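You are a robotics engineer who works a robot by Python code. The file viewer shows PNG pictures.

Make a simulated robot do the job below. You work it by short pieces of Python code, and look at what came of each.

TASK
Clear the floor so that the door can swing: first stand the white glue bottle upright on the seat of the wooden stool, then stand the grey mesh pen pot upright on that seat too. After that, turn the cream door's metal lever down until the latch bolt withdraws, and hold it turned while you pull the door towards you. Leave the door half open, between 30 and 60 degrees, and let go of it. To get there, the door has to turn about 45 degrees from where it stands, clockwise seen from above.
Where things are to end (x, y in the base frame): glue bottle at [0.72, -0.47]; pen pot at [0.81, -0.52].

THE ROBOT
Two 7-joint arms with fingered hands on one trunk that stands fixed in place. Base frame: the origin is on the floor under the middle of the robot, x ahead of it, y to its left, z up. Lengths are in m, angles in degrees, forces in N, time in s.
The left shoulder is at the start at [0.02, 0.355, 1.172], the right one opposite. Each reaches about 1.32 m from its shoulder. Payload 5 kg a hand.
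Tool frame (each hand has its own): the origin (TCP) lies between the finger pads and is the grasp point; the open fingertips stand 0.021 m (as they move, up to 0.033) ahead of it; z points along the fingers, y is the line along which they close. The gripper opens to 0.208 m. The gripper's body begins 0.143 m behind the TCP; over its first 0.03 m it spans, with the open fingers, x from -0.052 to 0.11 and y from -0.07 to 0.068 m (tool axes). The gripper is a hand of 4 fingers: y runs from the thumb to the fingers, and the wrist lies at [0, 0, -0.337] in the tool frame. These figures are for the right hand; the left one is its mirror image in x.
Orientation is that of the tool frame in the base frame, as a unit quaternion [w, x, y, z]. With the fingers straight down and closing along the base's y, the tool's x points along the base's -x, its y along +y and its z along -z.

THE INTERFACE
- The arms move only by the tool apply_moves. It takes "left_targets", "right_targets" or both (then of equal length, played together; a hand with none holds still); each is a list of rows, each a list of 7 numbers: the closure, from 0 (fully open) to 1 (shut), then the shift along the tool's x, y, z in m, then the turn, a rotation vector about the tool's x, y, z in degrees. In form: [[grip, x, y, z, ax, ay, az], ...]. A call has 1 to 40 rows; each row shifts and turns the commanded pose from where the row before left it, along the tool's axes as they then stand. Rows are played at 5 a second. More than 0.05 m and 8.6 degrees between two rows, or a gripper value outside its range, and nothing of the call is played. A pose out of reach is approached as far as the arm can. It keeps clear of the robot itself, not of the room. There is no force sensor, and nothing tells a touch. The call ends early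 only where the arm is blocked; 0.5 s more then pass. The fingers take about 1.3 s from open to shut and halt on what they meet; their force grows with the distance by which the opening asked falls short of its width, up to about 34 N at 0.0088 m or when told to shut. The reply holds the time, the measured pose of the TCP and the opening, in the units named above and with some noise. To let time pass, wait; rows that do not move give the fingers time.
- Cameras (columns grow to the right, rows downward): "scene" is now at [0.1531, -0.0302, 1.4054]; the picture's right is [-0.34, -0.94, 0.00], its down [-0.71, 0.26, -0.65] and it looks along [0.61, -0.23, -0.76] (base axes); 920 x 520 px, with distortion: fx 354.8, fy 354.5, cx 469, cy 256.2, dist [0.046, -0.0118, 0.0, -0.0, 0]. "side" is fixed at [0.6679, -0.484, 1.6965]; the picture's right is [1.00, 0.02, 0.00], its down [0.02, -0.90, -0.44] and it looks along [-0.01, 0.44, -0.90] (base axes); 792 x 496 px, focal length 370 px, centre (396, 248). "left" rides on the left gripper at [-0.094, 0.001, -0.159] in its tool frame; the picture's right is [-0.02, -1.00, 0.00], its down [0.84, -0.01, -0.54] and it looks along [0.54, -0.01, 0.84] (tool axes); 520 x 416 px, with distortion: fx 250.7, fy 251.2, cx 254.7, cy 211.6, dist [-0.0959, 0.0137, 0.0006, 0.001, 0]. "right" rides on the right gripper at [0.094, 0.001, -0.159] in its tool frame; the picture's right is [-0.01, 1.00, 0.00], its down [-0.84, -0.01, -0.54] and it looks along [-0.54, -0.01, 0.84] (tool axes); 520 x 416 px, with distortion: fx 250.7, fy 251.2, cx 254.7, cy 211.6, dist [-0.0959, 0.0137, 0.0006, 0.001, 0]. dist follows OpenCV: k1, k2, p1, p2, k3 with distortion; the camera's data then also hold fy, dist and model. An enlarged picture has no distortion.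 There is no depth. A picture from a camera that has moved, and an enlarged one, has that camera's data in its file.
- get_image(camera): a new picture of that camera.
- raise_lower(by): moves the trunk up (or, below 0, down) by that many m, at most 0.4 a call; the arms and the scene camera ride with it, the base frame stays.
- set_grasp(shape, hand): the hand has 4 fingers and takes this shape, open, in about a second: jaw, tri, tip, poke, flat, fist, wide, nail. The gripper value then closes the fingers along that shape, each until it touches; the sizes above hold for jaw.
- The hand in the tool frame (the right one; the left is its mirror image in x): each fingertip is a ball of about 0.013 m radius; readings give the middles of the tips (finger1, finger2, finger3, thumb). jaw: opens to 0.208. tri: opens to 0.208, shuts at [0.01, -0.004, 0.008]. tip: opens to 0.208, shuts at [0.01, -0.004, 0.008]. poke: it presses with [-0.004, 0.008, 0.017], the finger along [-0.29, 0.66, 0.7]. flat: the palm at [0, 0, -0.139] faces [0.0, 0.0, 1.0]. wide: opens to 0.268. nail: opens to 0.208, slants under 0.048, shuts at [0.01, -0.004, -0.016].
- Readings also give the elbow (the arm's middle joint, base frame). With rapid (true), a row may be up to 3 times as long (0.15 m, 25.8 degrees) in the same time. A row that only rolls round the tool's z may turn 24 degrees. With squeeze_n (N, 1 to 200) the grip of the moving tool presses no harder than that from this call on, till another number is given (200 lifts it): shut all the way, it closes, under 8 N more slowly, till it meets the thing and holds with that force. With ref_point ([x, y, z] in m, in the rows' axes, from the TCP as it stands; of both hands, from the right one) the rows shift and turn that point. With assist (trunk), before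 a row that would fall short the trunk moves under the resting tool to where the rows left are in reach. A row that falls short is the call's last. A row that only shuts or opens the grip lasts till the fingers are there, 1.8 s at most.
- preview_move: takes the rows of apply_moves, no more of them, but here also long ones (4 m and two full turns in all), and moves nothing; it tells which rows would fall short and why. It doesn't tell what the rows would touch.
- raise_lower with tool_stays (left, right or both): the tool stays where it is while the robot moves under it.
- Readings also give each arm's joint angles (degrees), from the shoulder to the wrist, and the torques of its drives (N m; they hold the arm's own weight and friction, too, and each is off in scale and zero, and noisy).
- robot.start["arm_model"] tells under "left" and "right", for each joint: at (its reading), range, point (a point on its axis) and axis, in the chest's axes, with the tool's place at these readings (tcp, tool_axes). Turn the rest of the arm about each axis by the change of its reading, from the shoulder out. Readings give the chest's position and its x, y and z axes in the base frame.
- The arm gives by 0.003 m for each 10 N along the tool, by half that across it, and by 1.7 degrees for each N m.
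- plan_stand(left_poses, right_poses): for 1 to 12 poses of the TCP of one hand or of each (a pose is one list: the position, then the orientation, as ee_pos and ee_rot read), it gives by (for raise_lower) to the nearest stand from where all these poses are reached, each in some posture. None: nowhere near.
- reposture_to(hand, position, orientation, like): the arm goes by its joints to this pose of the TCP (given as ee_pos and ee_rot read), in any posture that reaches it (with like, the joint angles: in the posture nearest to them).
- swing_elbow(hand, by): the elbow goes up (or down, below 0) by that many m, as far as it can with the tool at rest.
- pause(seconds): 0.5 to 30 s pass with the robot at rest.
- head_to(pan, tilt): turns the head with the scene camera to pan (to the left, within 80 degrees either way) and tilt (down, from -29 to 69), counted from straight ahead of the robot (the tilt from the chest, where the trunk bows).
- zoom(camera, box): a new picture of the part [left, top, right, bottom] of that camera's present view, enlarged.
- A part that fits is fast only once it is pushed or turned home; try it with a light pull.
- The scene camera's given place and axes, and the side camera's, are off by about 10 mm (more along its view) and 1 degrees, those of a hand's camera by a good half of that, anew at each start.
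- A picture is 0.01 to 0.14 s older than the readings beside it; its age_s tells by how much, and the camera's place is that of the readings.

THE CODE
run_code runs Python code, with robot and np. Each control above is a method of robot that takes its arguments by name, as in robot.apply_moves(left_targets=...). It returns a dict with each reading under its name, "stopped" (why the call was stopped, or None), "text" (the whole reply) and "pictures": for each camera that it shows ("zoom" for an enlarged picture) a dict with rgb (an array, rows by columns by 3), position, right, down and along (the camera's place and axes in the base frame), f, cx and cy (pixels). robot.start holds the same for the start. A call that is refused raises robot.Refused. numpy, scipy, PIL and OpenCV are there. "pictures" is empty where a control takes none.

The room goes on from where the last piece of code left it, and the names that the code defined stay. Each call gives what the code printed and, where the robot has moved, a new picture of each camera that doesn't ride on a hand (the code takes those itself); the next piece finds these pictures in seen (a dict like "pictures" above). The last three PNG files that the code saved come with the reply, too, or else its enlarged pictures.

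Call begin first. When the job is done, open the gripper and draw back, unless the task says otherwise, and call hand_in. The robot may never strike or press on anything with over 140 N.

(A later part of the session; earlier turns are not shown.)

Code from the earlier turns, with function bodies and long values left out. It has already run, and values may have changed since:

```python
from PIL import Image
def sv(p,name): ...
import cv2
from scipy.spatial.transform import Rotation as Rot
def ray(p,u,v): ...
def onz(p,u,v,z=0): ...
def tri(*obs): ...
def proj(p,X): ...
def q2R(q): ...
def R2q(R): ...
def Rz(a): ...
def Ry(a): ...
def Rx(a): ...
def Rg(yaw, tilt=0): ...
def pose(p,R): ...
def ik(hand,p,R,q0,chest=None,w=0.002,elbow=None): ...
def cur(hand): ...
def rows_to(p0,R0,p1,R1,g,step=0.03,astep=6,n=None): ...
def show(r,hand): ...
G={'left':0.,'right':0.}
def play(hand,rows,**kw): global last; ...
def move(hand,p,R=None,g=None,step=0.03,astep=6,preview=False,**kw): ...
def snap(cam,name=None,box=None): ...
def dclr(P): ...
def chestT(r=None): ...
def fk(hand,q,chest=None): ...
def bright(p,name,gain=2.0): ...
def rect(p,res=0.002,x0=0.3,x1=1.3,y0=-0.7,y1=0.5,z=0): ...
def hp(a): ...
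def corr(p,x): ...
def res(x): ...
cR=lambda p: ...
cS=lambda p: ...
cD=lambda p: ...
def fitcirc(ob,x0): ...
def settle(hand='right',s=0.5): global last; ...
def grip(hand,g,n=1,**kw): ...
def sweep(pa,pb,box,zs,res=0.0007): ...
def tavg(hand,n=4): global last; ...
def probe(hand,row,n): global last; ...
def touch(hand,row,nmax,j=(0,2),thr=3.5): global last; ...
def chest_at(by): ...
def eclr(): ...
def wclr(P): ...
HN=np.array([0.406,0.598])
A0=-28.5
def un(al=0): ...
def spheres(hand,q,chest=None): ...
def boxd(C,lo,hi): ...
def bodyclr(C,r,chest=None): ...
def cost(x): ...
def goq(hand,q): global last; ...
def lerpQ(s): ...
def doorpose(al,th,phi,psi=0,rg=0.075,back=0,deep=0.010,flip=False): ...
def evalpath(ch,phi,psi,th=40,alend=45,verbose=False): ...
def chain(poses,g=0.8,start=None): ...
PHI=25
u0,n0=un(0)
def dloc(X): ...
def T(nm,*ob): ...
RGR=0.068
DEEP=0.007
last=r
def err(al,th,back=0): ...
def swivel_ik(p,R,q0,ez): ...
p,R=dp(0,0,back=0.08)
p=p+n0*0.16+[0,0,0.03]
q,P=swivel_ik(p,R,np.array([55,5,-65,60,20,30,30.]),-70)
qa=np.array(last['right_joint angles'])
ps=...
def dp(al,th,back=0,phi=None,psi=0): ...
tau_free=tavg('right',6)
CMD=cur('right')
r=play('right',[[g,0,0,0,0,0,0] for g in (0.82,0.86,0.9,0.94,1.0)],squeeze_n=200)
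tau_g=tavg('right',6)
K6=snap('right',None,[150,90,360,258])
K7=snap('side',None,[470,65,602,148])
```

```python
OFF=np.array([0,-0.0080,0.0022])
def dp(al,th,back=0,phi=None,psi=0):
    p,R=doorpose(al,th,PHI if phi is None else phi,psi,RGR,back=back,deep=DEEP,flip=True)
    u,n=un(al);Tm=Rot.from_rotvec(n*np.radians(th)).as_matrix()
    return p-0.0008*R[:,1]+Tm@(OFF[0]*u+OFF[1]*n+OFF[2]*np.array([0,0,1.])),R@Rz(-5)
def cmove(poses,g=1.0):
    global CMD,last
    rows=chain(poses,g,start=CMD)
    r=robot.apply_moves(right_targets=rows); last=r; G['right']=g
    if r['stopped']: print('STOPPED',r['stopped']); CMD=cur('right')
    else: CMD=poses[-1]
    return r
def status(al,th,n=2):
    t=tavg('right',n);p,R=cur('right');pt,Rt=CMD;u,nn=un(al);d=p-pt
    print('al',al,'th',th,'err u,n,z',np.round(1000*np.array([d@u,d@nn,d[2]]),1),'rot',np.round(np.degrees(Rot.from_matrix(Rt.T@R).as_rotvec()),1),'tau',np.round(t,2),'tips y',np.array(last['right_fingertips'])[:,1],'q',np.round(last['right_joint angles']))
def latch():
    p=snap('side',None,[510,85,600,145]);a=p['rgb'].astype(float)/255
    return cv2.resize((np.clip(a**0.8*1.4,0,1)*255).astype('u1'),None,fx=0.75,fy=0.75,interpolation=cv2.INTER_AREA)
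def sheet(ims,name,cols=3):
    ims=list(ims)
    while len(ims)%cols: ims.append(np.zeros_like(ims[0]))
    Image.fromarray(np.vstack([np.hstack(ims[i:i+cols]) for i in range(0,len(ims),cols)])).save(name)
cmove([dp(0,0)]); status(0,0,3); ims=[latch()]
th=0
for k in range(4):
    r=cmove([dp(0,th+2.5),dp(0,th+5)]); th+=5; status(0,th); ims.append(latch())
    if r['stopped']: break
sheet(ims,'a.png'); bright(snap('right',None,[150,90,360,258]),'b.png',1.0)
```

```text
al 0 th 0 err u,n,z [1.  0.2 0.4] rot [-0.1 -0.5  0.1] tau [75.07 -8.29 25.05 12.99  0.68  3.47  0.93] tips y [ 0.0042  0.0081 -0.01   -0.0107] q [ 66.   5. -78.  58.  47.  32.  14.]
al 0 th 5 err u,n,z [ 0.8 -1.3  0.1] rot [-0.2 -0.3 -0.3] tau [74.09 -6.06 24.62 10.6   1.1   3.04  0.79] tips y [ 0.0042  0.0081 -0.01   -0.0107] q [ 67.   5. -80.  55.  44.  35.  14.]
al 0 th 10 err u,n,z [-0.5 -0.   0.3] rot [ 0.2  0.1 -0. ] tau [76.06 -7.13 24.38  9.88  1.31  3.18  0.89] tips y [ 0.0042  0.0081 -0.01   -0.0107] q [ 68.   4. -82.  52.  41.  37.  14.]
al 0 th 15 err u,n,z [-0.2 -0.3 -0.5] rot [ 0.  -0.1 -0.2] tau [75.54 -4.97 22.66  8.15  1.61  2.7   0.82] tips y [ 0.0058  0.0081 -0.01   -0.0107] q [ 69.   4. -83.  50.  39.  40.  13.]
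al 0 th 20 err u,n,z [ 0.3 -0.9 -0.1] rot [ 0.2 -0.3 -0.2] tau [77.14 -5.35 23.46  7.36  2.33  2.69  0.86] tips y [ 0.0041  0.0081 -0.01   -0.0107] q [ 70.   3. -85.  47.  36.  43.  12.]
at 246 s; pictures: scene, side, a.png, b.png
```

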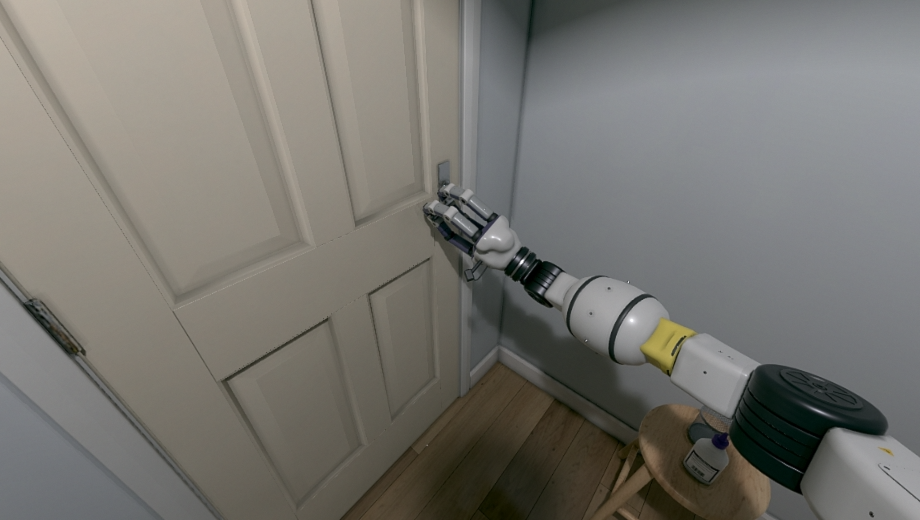

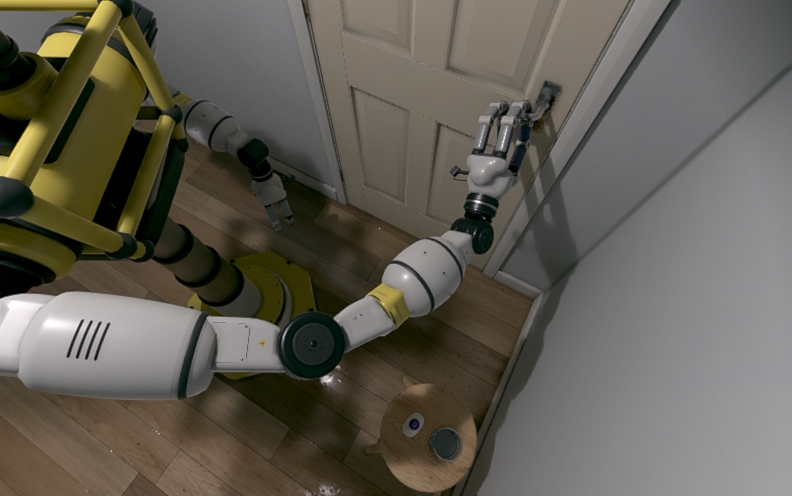

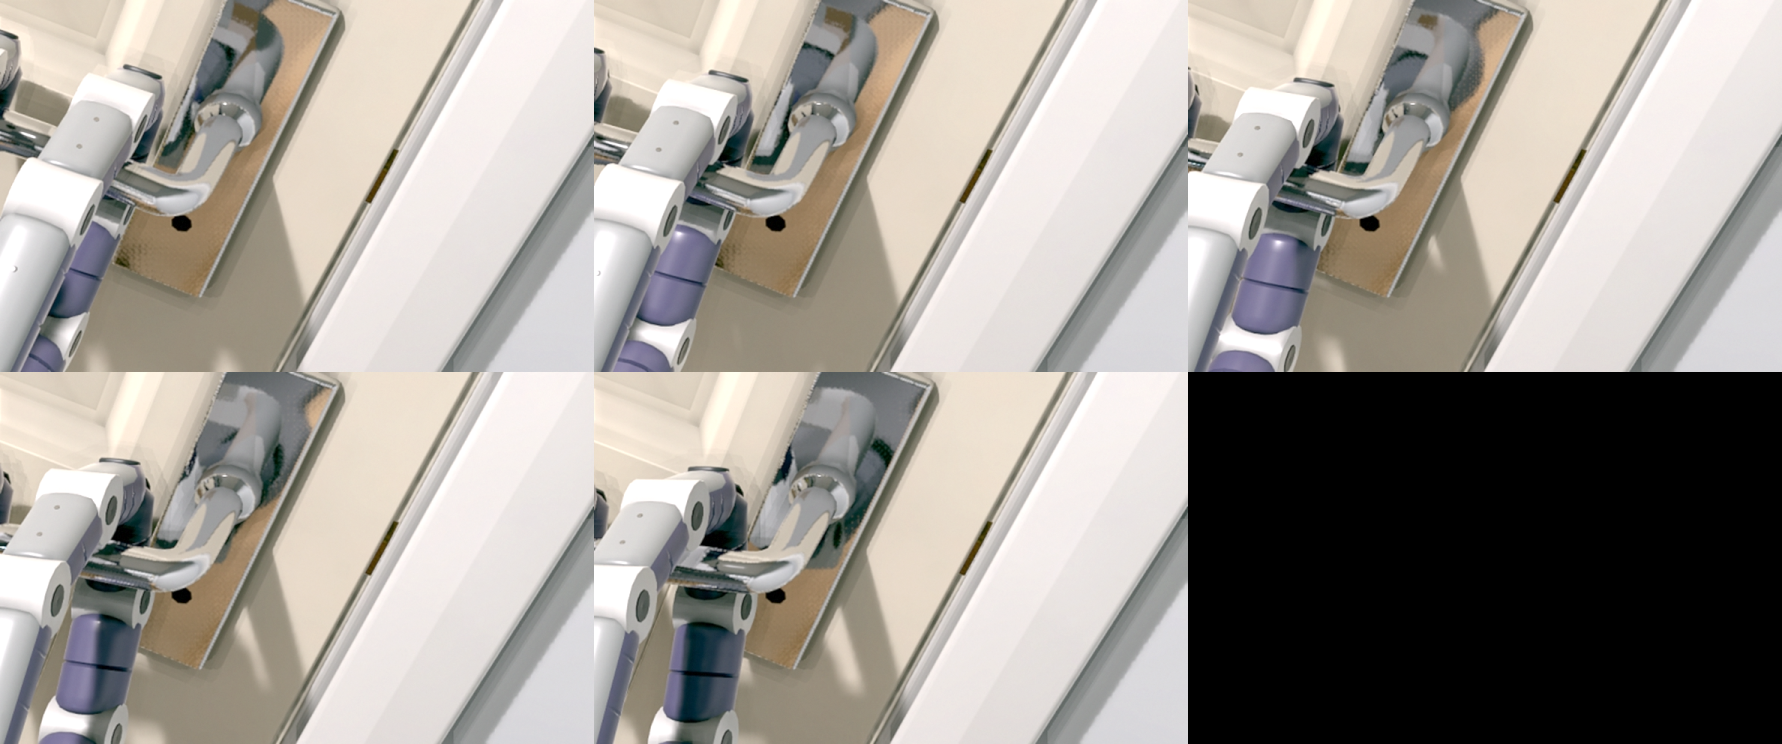

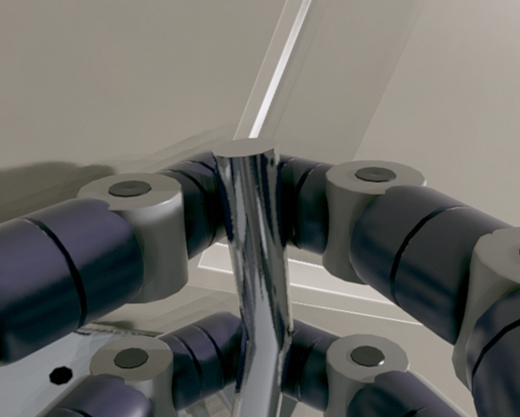

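```python
def handpic():
    p=snap('right',None,[170,120,340,256]);a=p['rgb'].astype(float)/255
    return cv2.resize((np.clip(a**0.8*1.2,0,1)*255).astype('u1'),None,fx=0.75,fy=0.75,interpolation=cv2.INTER_AREA)
ims=[];hs=[]
for k in range(6):
    r=cmove([dp(0,th+1.5),dp(0,th+3)]); th+=3; status(0,th); ims.append(latch()); hs.append(handpic())
    p,R=cur('right');e=(p-CMD[0])@CMD[1][:,1];er=np.degrees(Rot.from_matrix(CMD[1].T@R).as_rotvec())
    if r['stopped'] or e>0.002 or abs(er[2])>1.5 or abs(er[0])>1.2: break
sheet(ims,'a.png');sheet(hs,'b.png')
```

```text
al 0 th 23 err u,n,z [-0.6 -0.2  1. ] rot [0.  0.  0.1] tau [77.21 -3.72 22.8   6.4   2.68  2.14  0.75] tips y [ 0.0051  0.0081 -0.01   -0.0107] q [ 70.   2. -86.  44.  34.  45.  12.]
al 0 th 26 err u,n,z [ 1.4 -0.4 -0.5] rot [-0.1 -0.4  0. ] tau [77.1  -4.12 22.28  5.48  2.7   1.98  0.65] tips y [ 0.0051  0.0081 -0.01   -0.0107] q [ 70.   1. -86.  42.  33.  47.  11.]
al 0 th 29 err u,n,z [ 1.8 -0.4  0.7] rot [ 0.2 -0.2  0. ] tau [76.9  -4.59 20.86  5.55  2.45  1.78  0.66] tips y [ 0.0051  0.0081 -0.01   -0.0107] q [ 71.   1. -87.  40.  32.  48.  10.]
al 0 th 32 err u,n,z [ 0.9 -0.3 -0.4] rot [ 0.1 -0.3 -0.2] tau [77.37 -3.78 19.78  4.54  2.86  1.54  0.66] tips y [ 0.0051  0.0081 -0.01   -0.0097] q [ 71.   0. -88.  38.  30.  50.   9.]
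al 0 th 35 err u,n,z [-0.2 -0.5 -0. ] rot [0.2 0.1 0. ] tau [78.98 -3.69 20.43  3.04  3.5   1.44  0.6 ] tips y [ 0.0051  0.0081 -0.01   -0.0106] q [ 72.  -1. -89.  35.  29.  52.   9.]
al 0 th 38 err u,n,z [ 1.  -0.4  0.2] rot [ 0.2 -0.  -0.1] tau [79.06 -2.96 19.81  2.42  3.6   1.19  0.58] tips y [ 0.0051  0.0081 -0.01   -0.0106] q [ 72.  -2. -89.  33.  28.  53.   8.]
at 256 s; pictures: scene, side, a.png, b.png
```

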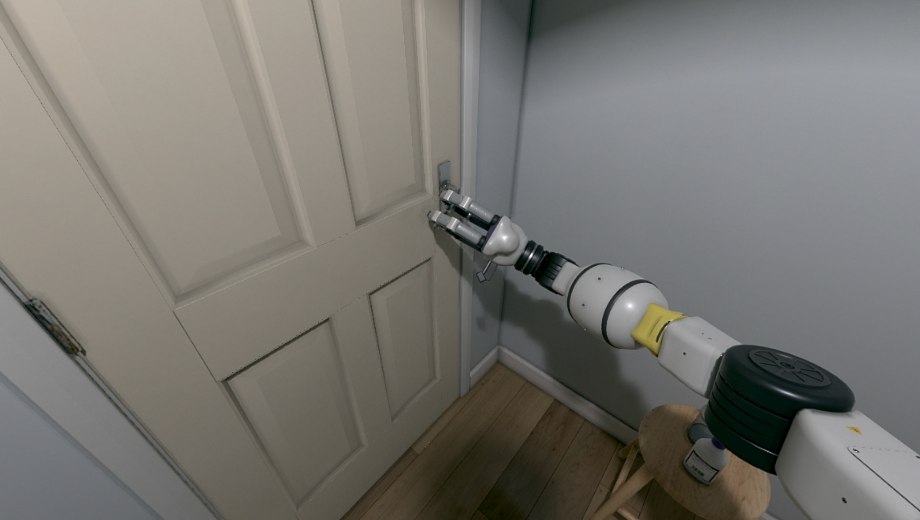

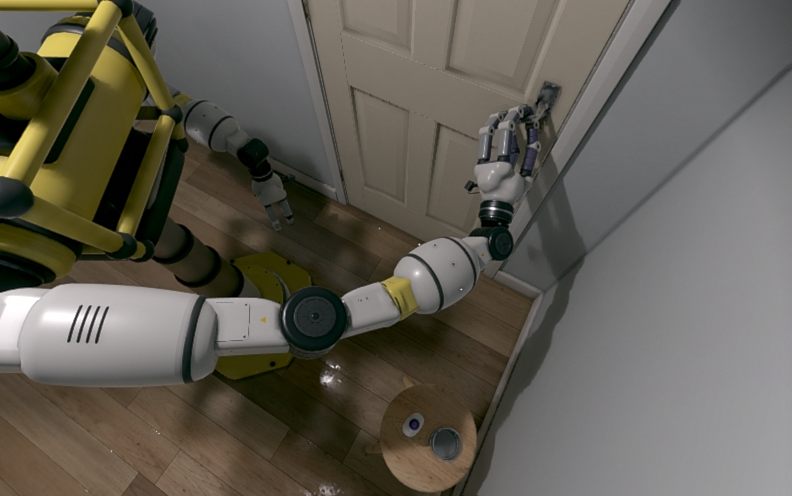

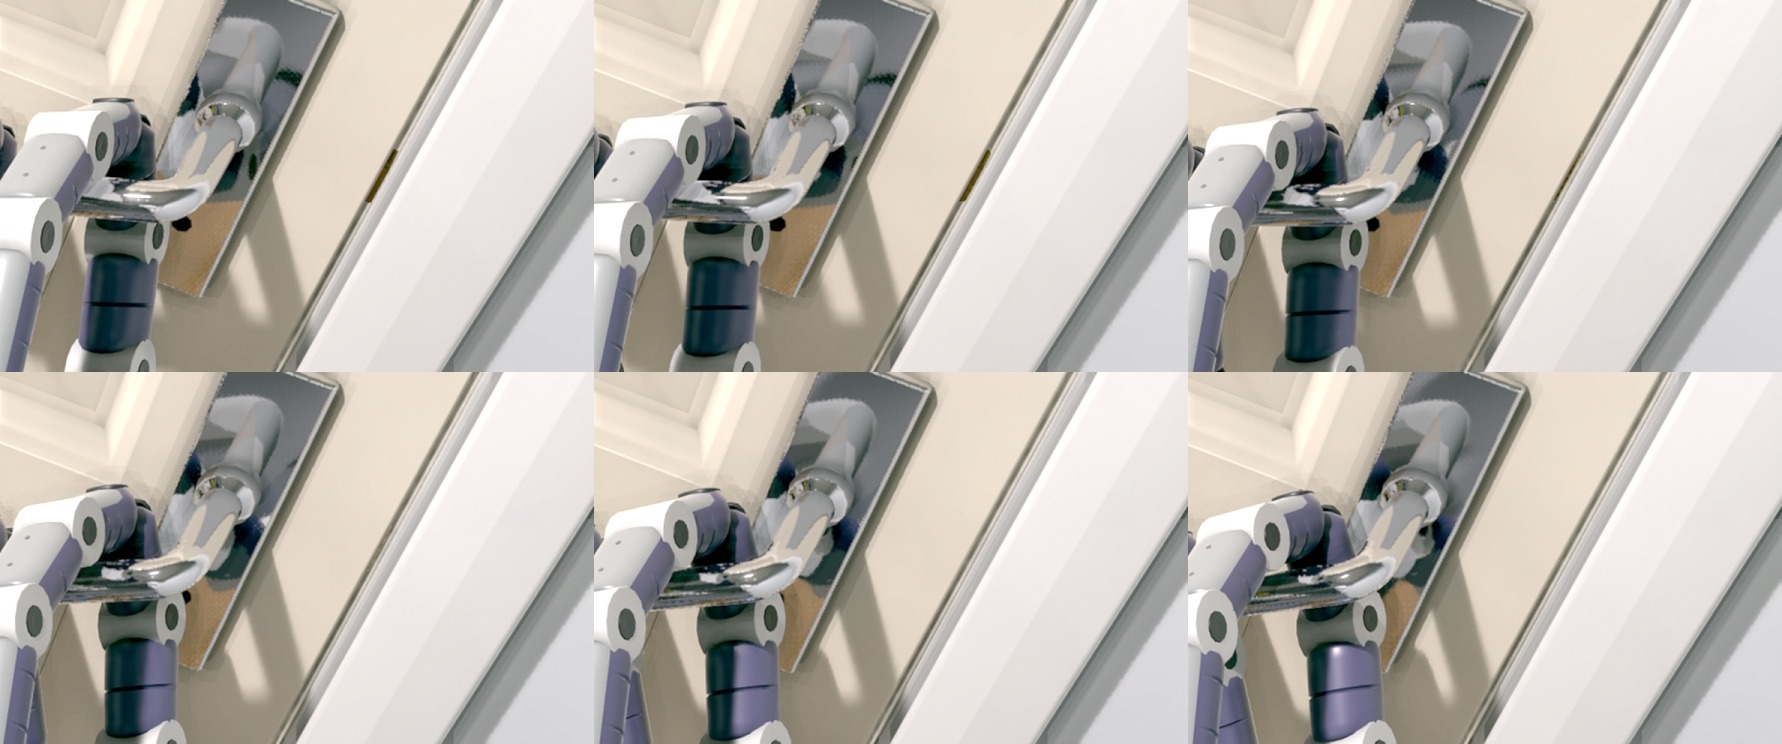

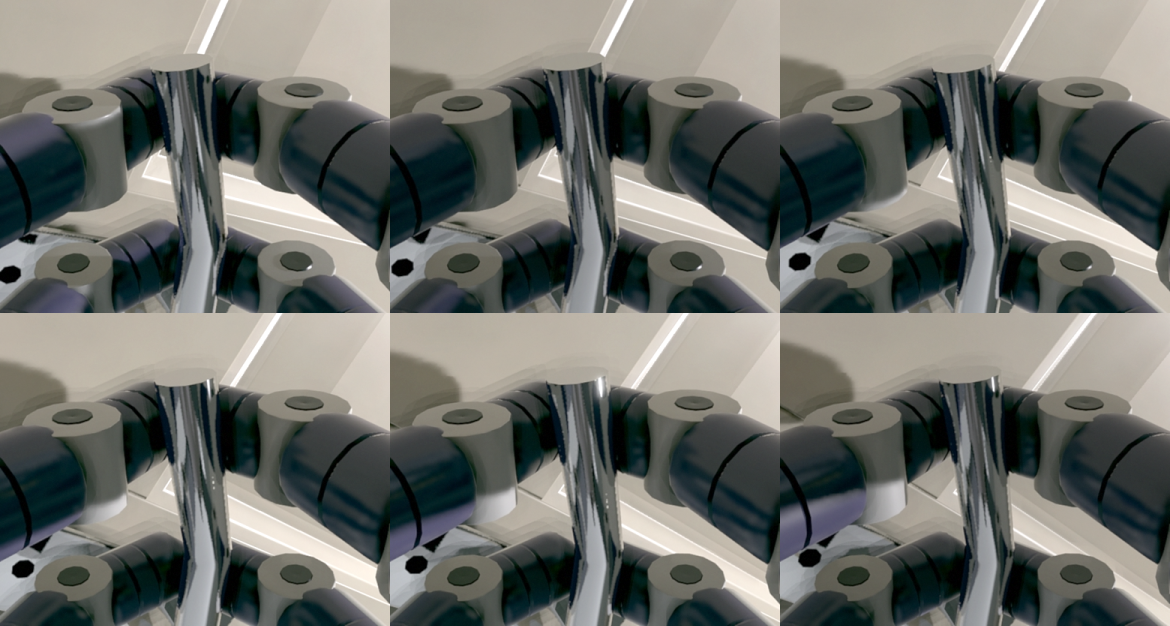

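```python
al=0;ims=[];hs=[]
for d in (0.5,0.5,1,1):
    r=cmove([dp(al+d/2,th),dp(al+d,th)]); al+=d; status(al,th); ims.append(latch()); hs.append(handpic())
    p,R=cur('right')
    if r['stopped'] or np.linalg.norm(p-CMD[0])>0.006: break
sheet(ims,'a.png',2);sheet(hs,'b.png',4)
```

```text
al 0.5 th 38 err u,n,z [ 1.3 -0.9  1.4] rot [ 0.2 -0.2 -0. ] tau [78.86 -3.84 19.95  3.5   3.06  1.46  0.78] tips y [ 0.0051  0.0081 -0.01   -0.0106] q [ 72.   0. -89.  36.  28.  51.   7.]
al 1.0 th 38 err u,n,z [ 1.6  0.4 -0.4] rot [ 0.3 -0.4 -0. ] tau [78.7  -3.94 20.88  4.66  3.04  1.62  0.72] tips y [ 0.0051  0.0081 -0.01   -0.0104] q [ 72.   2. -88.  40.  28.  49.   6.]
al 2.0 th 38 err u,n,z [-0.7  1.  -0.3] rot [ 0.3  0.1 -0.2] tau [78.11 -3.5  22.97  4.47  2.92  1.78  0.71] tips y [ 0.0051  0.0081 -0.01   -0.0101] q [ 72.   5. -89.  45.  30.  46.   3.]
al 3.0 th 38 err u,n,z [ 0.1  1.  -1.1] rot [0.2 0.1 0.1] tau [77.21 -2.7  23.74  5.93  2.42  1.9   0.71] tips y [ 0.0051  0.0081 -0.01   -0.0112] q [ 71.   8. -87.  50.  31.  44.   1.]
at 264 s; pictures: scene, side, a.png, b.png
```

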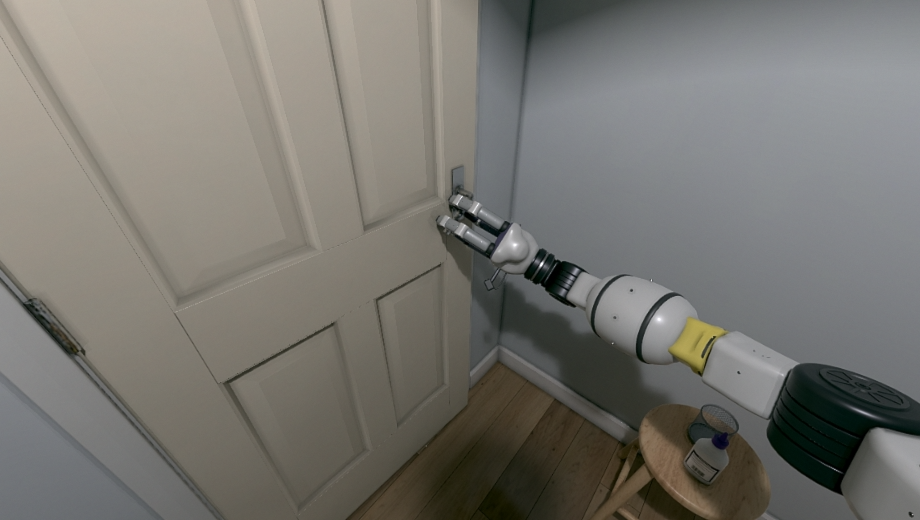

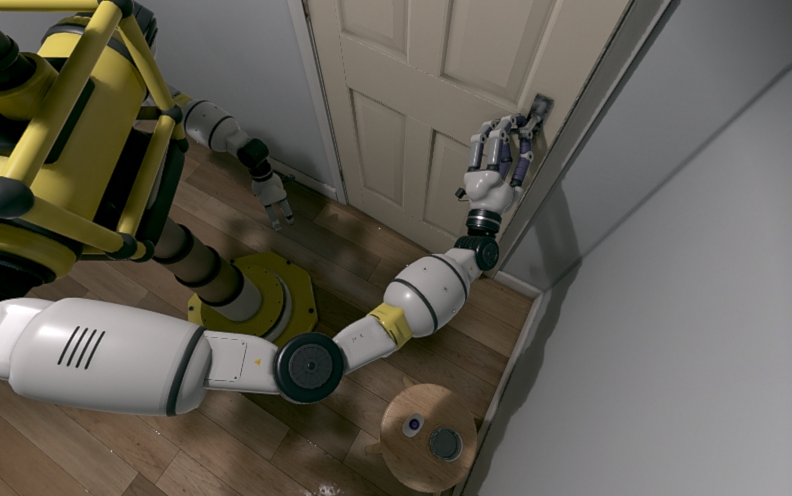

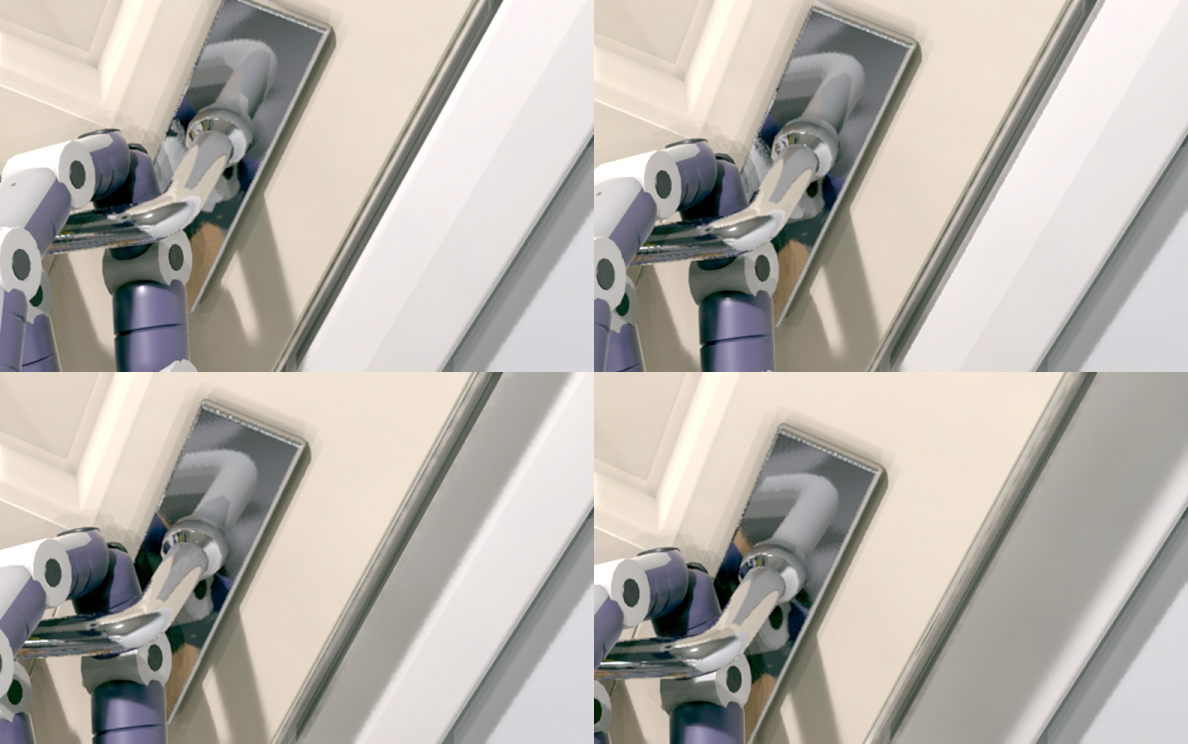

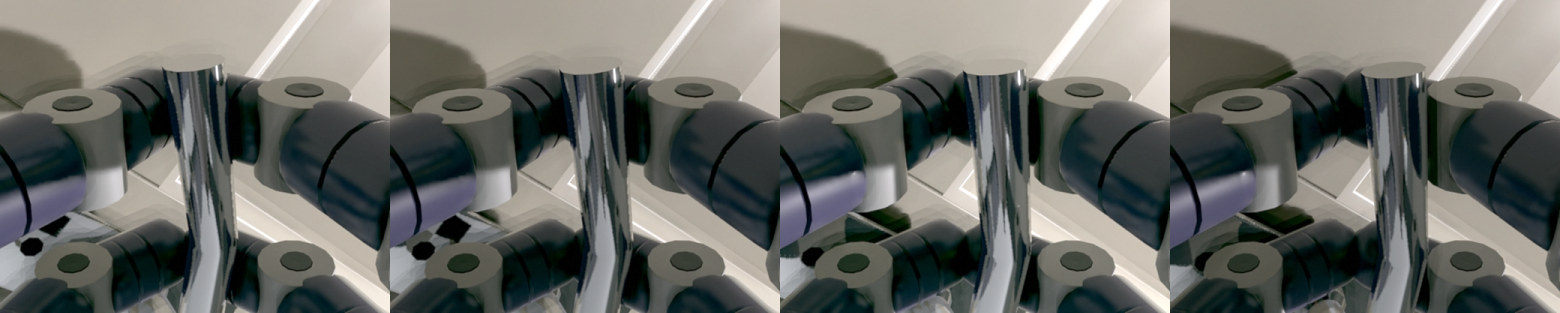

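```python
def smooth(a0,a1,t0,t1,n=40):
    s=(1-np.cos(np.pi*np.arange(1,n+1)/n))/2
    return [dp(a0+(a1-a0)*x,t0+(t1-t0)*min(1,3*x)) for x in s]
r=cmove(smooth(al,24,th,40)); al=24;th=40; status(al,th); eclr()
sheet([handpic()],'a.png',1); bright(snap('side',None,[420,150,620,300]),'b.png',1.3)
```

```text
al 24 th 40 err u,n,z [-0.6 -1.  -1.7] rot [-0.1  0.3 -0.1] tau [51.37  2.66 23.2  19.7  -0.44  3.62  0.75] tips y [ 0.0051  0.0081 -0.01   -0.0106] q [ 33.  28. -50. 107.  35.   3. -38.]
   elbow to bottle 0.458, to seat 0.463
at 273 s; pictures: scene, side, a.png, b.png
```

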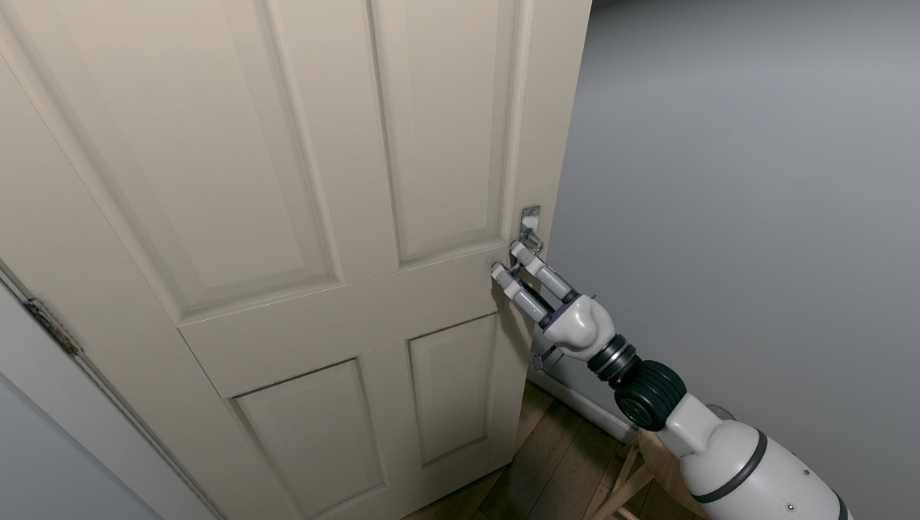

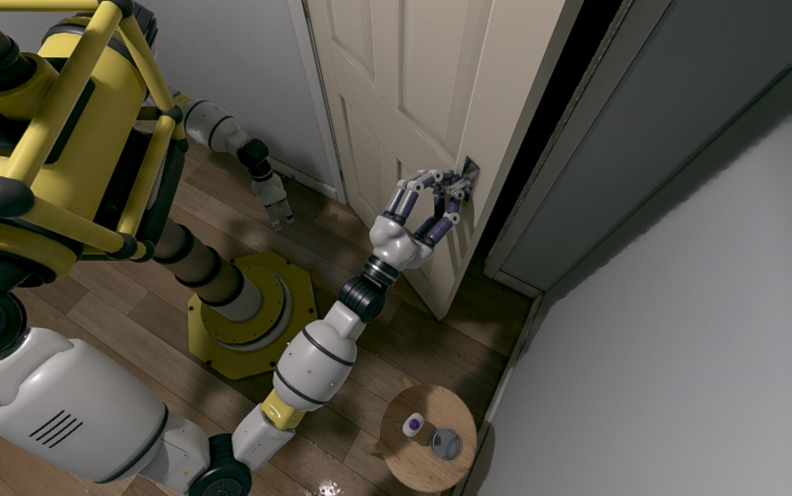

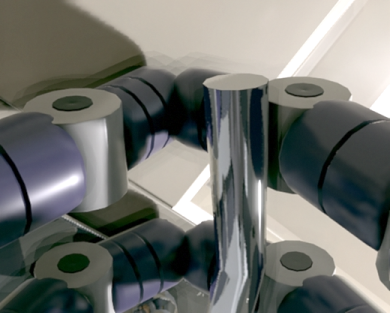

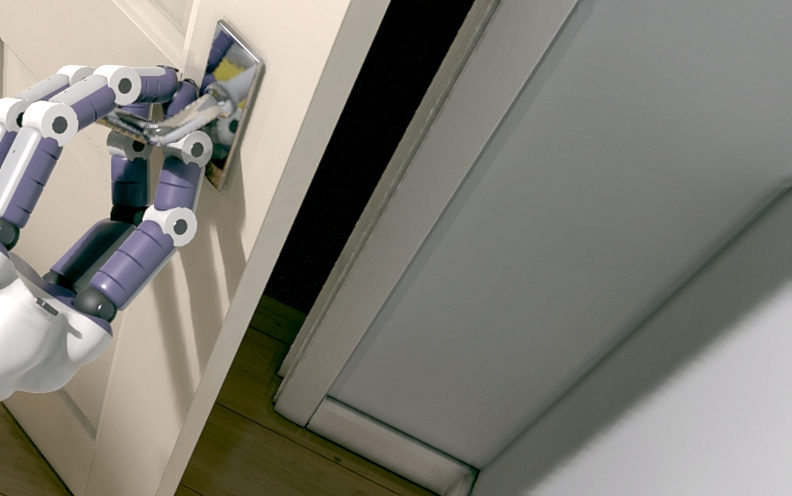

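```python
r=robot.swing_elbow(hand='right',by=0.11); last=r; show(r,'right'); status(al,th)
ps=[dp(a,40) for a in np.arange(26,45.1,1.5)]+[dp(44,t) for t in (30,20,10,0)]+[dp(44,0,back=0.035,psi=-10,phi=28),dp(44,0,back=0.06,psi=-25,phi=33)]
r=robot.preview_move(right_targets=chain(ps,1.0,start=CMD)); print(r['text'])
Sd=snap('side',None,[380,250,500,340]); bright(Sd,'a.png',1.6); sheet([handpic()],'b.png',1)
```

```text
t 274.8 stopped None right [0.7721 0.0446 0.9806] [ 0.543 -0.058  0.577  0.607] open 0.0003 
  q [ 49.8  36.1 -72.2 106.8  89.2  20.7 -81.4] elbow [ 0.36   -0.627   0.8804] chest 1.1487 
  tau [54.86  5.99 27.18 13.55 -1.22  3.3   0.55]
al 24 th 40 err u,n,z [-0.2 -1.2 -1.3] rot [ 0.2 -0.1  0.2] tau [54.82  5.74 27.12 14.02 -1.25  3.3   0.7 ] tips y [ 0.0051  0.0081 -0.01   -0.0106] q [ 50.  36. -72. 107.  89.  20. -81.]
every row is in reach
right fingertips at the last pose, as now bent (base frame): [[0.503, -0.045, 0.992], [0.534, -0.09, 1.013], [0.545, -0.087, 0.999], [0.512, -0.043, 0.981]]
at 276 s; pictures: scene, side, a.png, b.png
```

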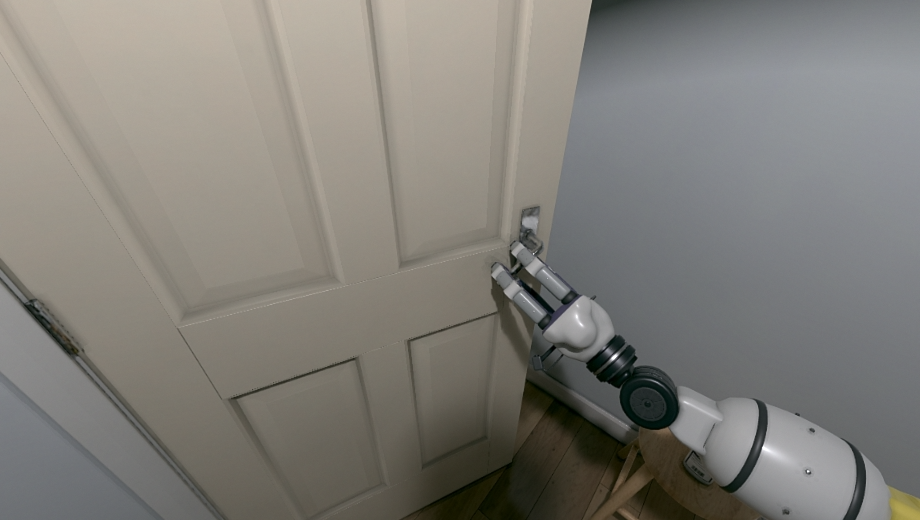

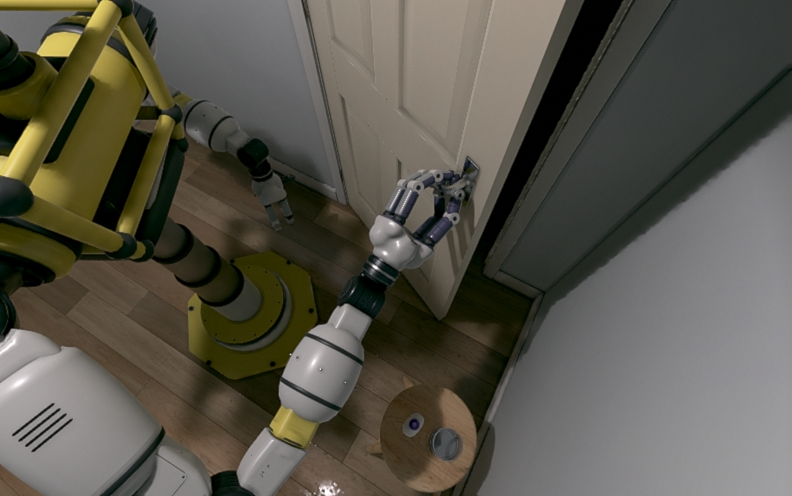

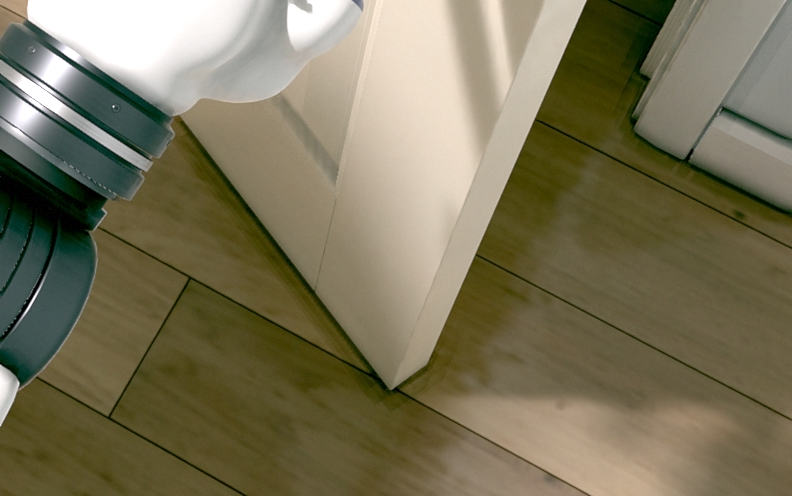

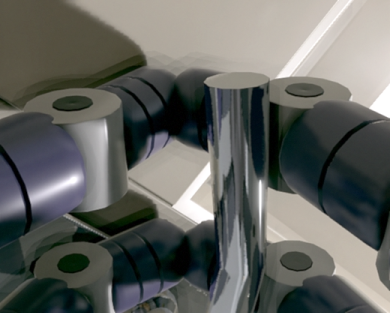

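```python
def dang(p,uv):
    X=onz(p,*uv,0.007);d=X[:2]-HN;return X,np.linalg.norm(d),A0-np.degrees(np.arctan2(d[1],d[0]))
print(dang(cD(Sd),(391,389)))
r=cmove(smooth(al,43.5,40,40)); al=43.5; status(al,th); show(last,'right')
C,rr=spheres('right',last['right_joint angles']); print(np.round(bodyclr(C,rr),3))
sheet([handpic()],'a.png',1); Sd=snap('side',None,[260,200,500,400]); bright(Sd,'b.png',1.4)
```

```text
(array([ 0.8676, -0.0341,  0.007 ]), np.float64(0.7827532483962523), np.float64(25.361097263578756))
al 43.5 th 40 err u,n,z [ 0.4 -1.1 -2.7] rot [-0.1 -0.2 -0.1] tau [32.77  8.8  19.08 19.84 -4.72  0.02  0.74] tips y [ 0.0051  0.0081 -0.01   -0.0102] q [  34.   46.  -78.  138.  114.   51. -132.]
t 285.0 stopped None right [ 0.5666 -0.0464  0.9793] [0.639 0.038 0.579 0.506] open 0.0003 
  q [  34.4   45.5  -78.1  138.5  114.1   50.7 -131.8] elbow [ 0.2425 -0.6939  0.8394] chest 1.1491 
  tau [33.    9.06 18.69 19.77 -4.66  0.07  0.69]
[0.126 0.211 0.305 0.412 0.313 0.193 0.127 0.086 0.17  0.205 0.277 0.359 0.242]
at 285 s; pictures: scene, side, a.png, b.png
```

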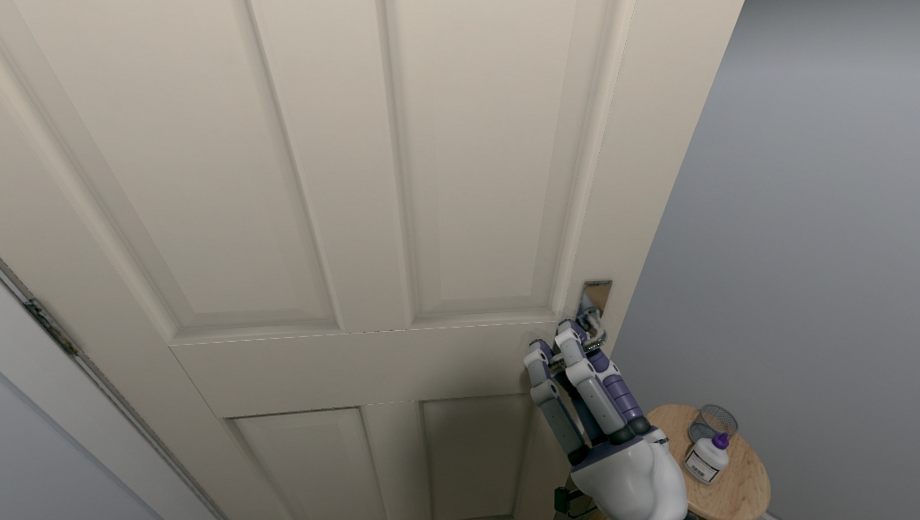

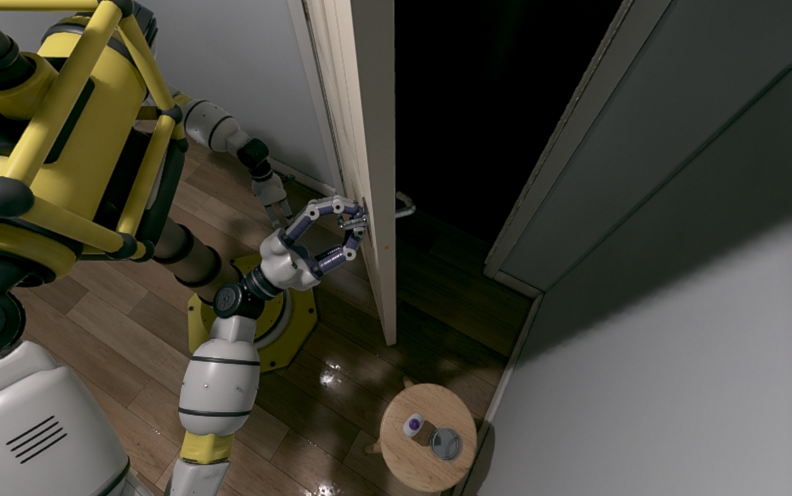

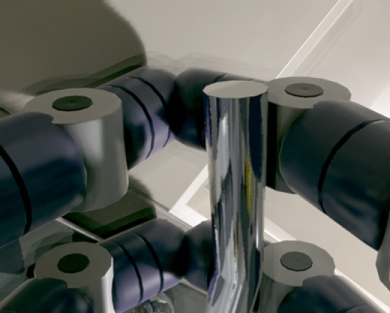

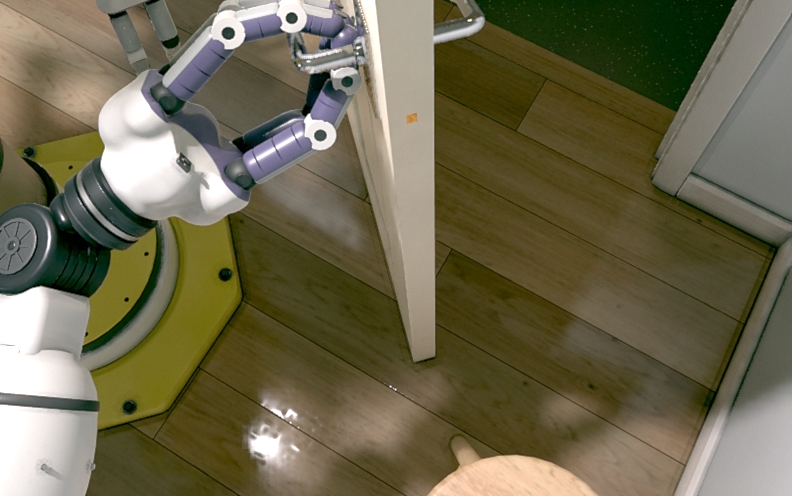

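```python
print(dang(cD(Sd),(414,362)))
s=(1-np.cos(np.pi*np.arange(1,27)/26))/2
r=cmove([dp(al,40-39*x) for x in s]); th=1; status(al,th); show(last,'right')
C,rr=spheres('right',last['right_joint angles']); print(np.round(bodyclr(C,rr),3))
sheet([handpic()],'a.png',1); Sd=snap('side',None,[260,170,500,370]); bright(Sd,'b.png',1.4)
Sx=snap('scene',None,[480,260,680,400]); bright(Sx,'c.png',1.3)
```

```text
(array([ 0.6301, -0.1517,  0.007 ]), np.float64(0.7824981777228706), np.float64(44.85776180101526))
al 43.5 th 1 err u,n,z [-0.7 -0.2 -2. ] rot [-0.1 -0.  -0.2] tau [32.08 -0.72 16.1  23.2  -5.55 -1.38  0.94] tips y [ 0.0038  0.0081 -0.01   -0.0113] q [  26.   30.  -73.  137.  107.   62. -108.]
t 291.7 stopped None right [ 0.5613 -0.0331  1.0235] [0.53  0.289 0.452 0.656] open 0.0003 
  q [  25.5   29.9  -73.1  136.8  107.4   62.3 -108.3] elbow [ 0.2237 -0.5786  0.7376] chest 1.15 
  tau [32.46 -0.62 15.9  23.11 -5.46 -1.44  0.92]
[0.104 0.162 0.224 0.311 0.211 0.096 0.045 0.047 0.146 0.186 0.258 0.341 0.216]
at 292 s; pictures: scene, side, a.png, b.png, c.png
```

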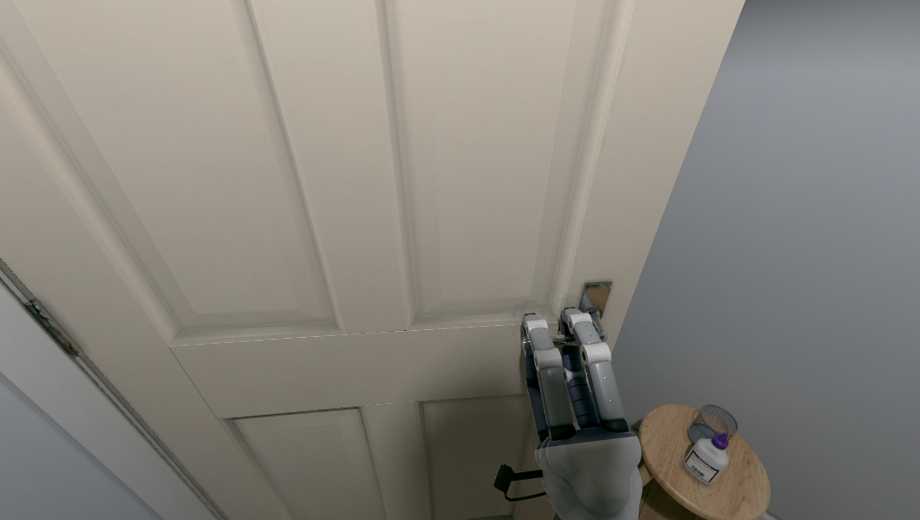

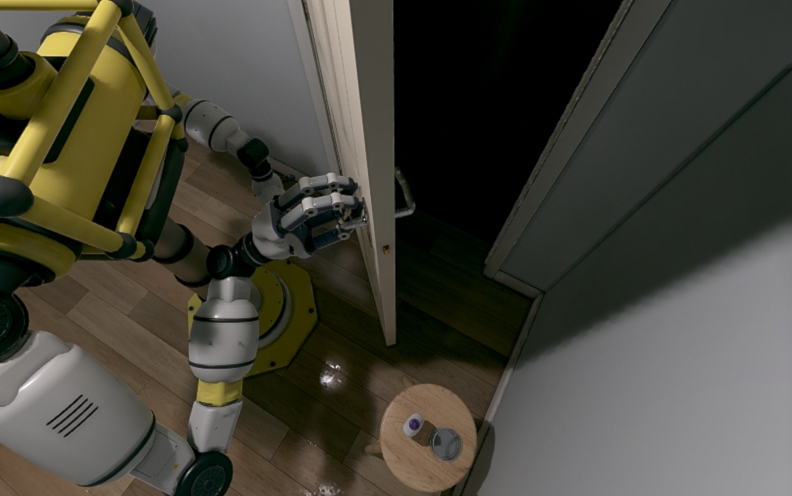

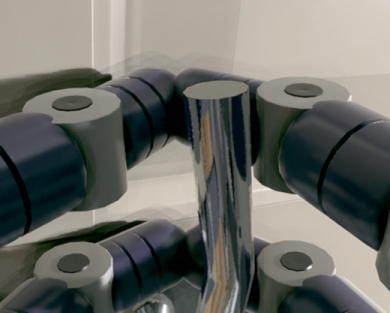

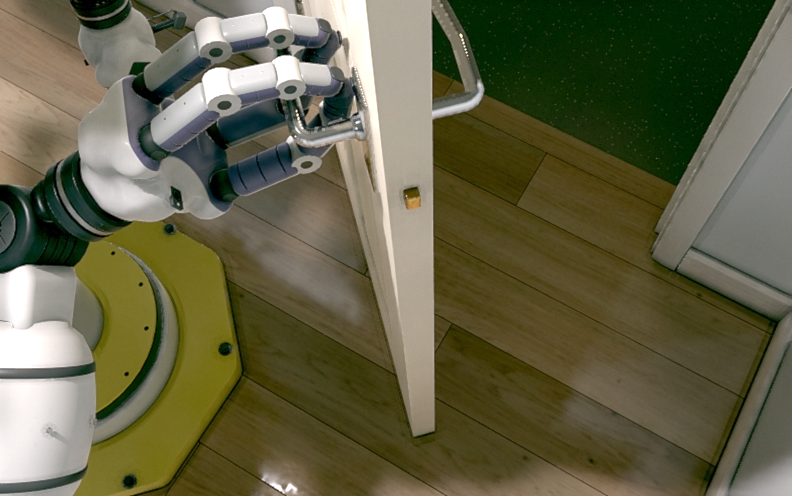

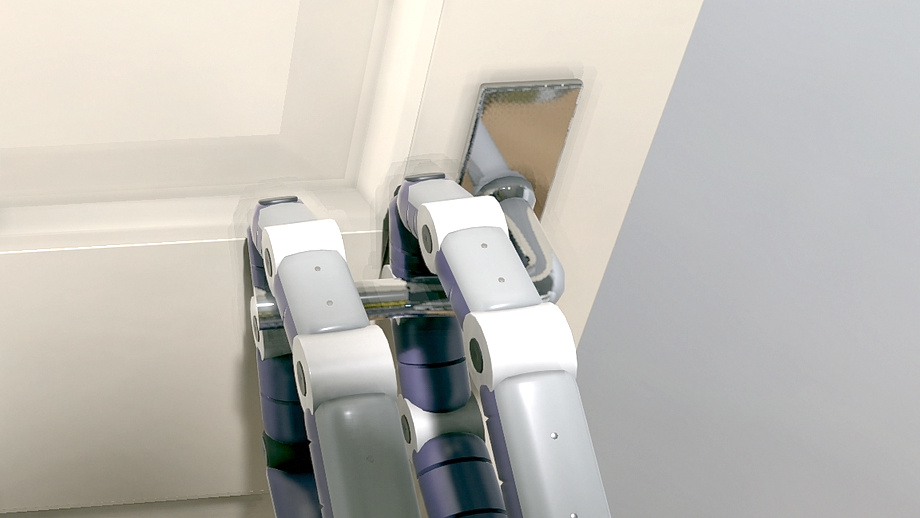

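```python
print(dang(cD(Sd),(413,436)))
r=cmove([dp(43.5+1.1*x,1-x) for x in np.linspace(0.2,1,5)],g=1.0); hs=[handpic()]
r=cmove([dp(44.6,0)],g=0.93); r=cmove([dp(44.8,0),dp(45.0,0)],g=0.9); hs.append(handpic())
r=cmove([dp(45.2,0),dp(45.4,0)],g=0.85); r=cmove([dp(45.4,0)],g=0.8); status(45.4,0); hs.append(handpic())
sheet(hs,'a.png',3); Sd=snap('side',None,[260,170,500,370]); bright(Sd,'b.png',1.4)
C,rr=spheres('right',last['right_joint angles']); print(np.round(bodyclr(C,rr),3))
```

```text
(array([ 0.6283, -0.151 ,  0.007 ]), np.float64(0.7813095195459302), np.float64(44.97104193629798))
al 45.4 th 0 err u,n,z [-0.1 -1.1 -1.8] rot [-0.1  0.1 -0.4] tau [29.7  -1.05 15.98 22.77 -5.64 -1.6   0.77] tips y [ 0.0335  0.0342 -0.0342 -0.0333] q [  24.   29.  -74.  138.  105.   65. -110.]
[0.103 0.157 0.216 0.301 0.199 0.078 0.022 0.022 0.122 0.162 0.236 0.319 0.195]
at 297 s; pictures: scene, side, a.png, b.png
```

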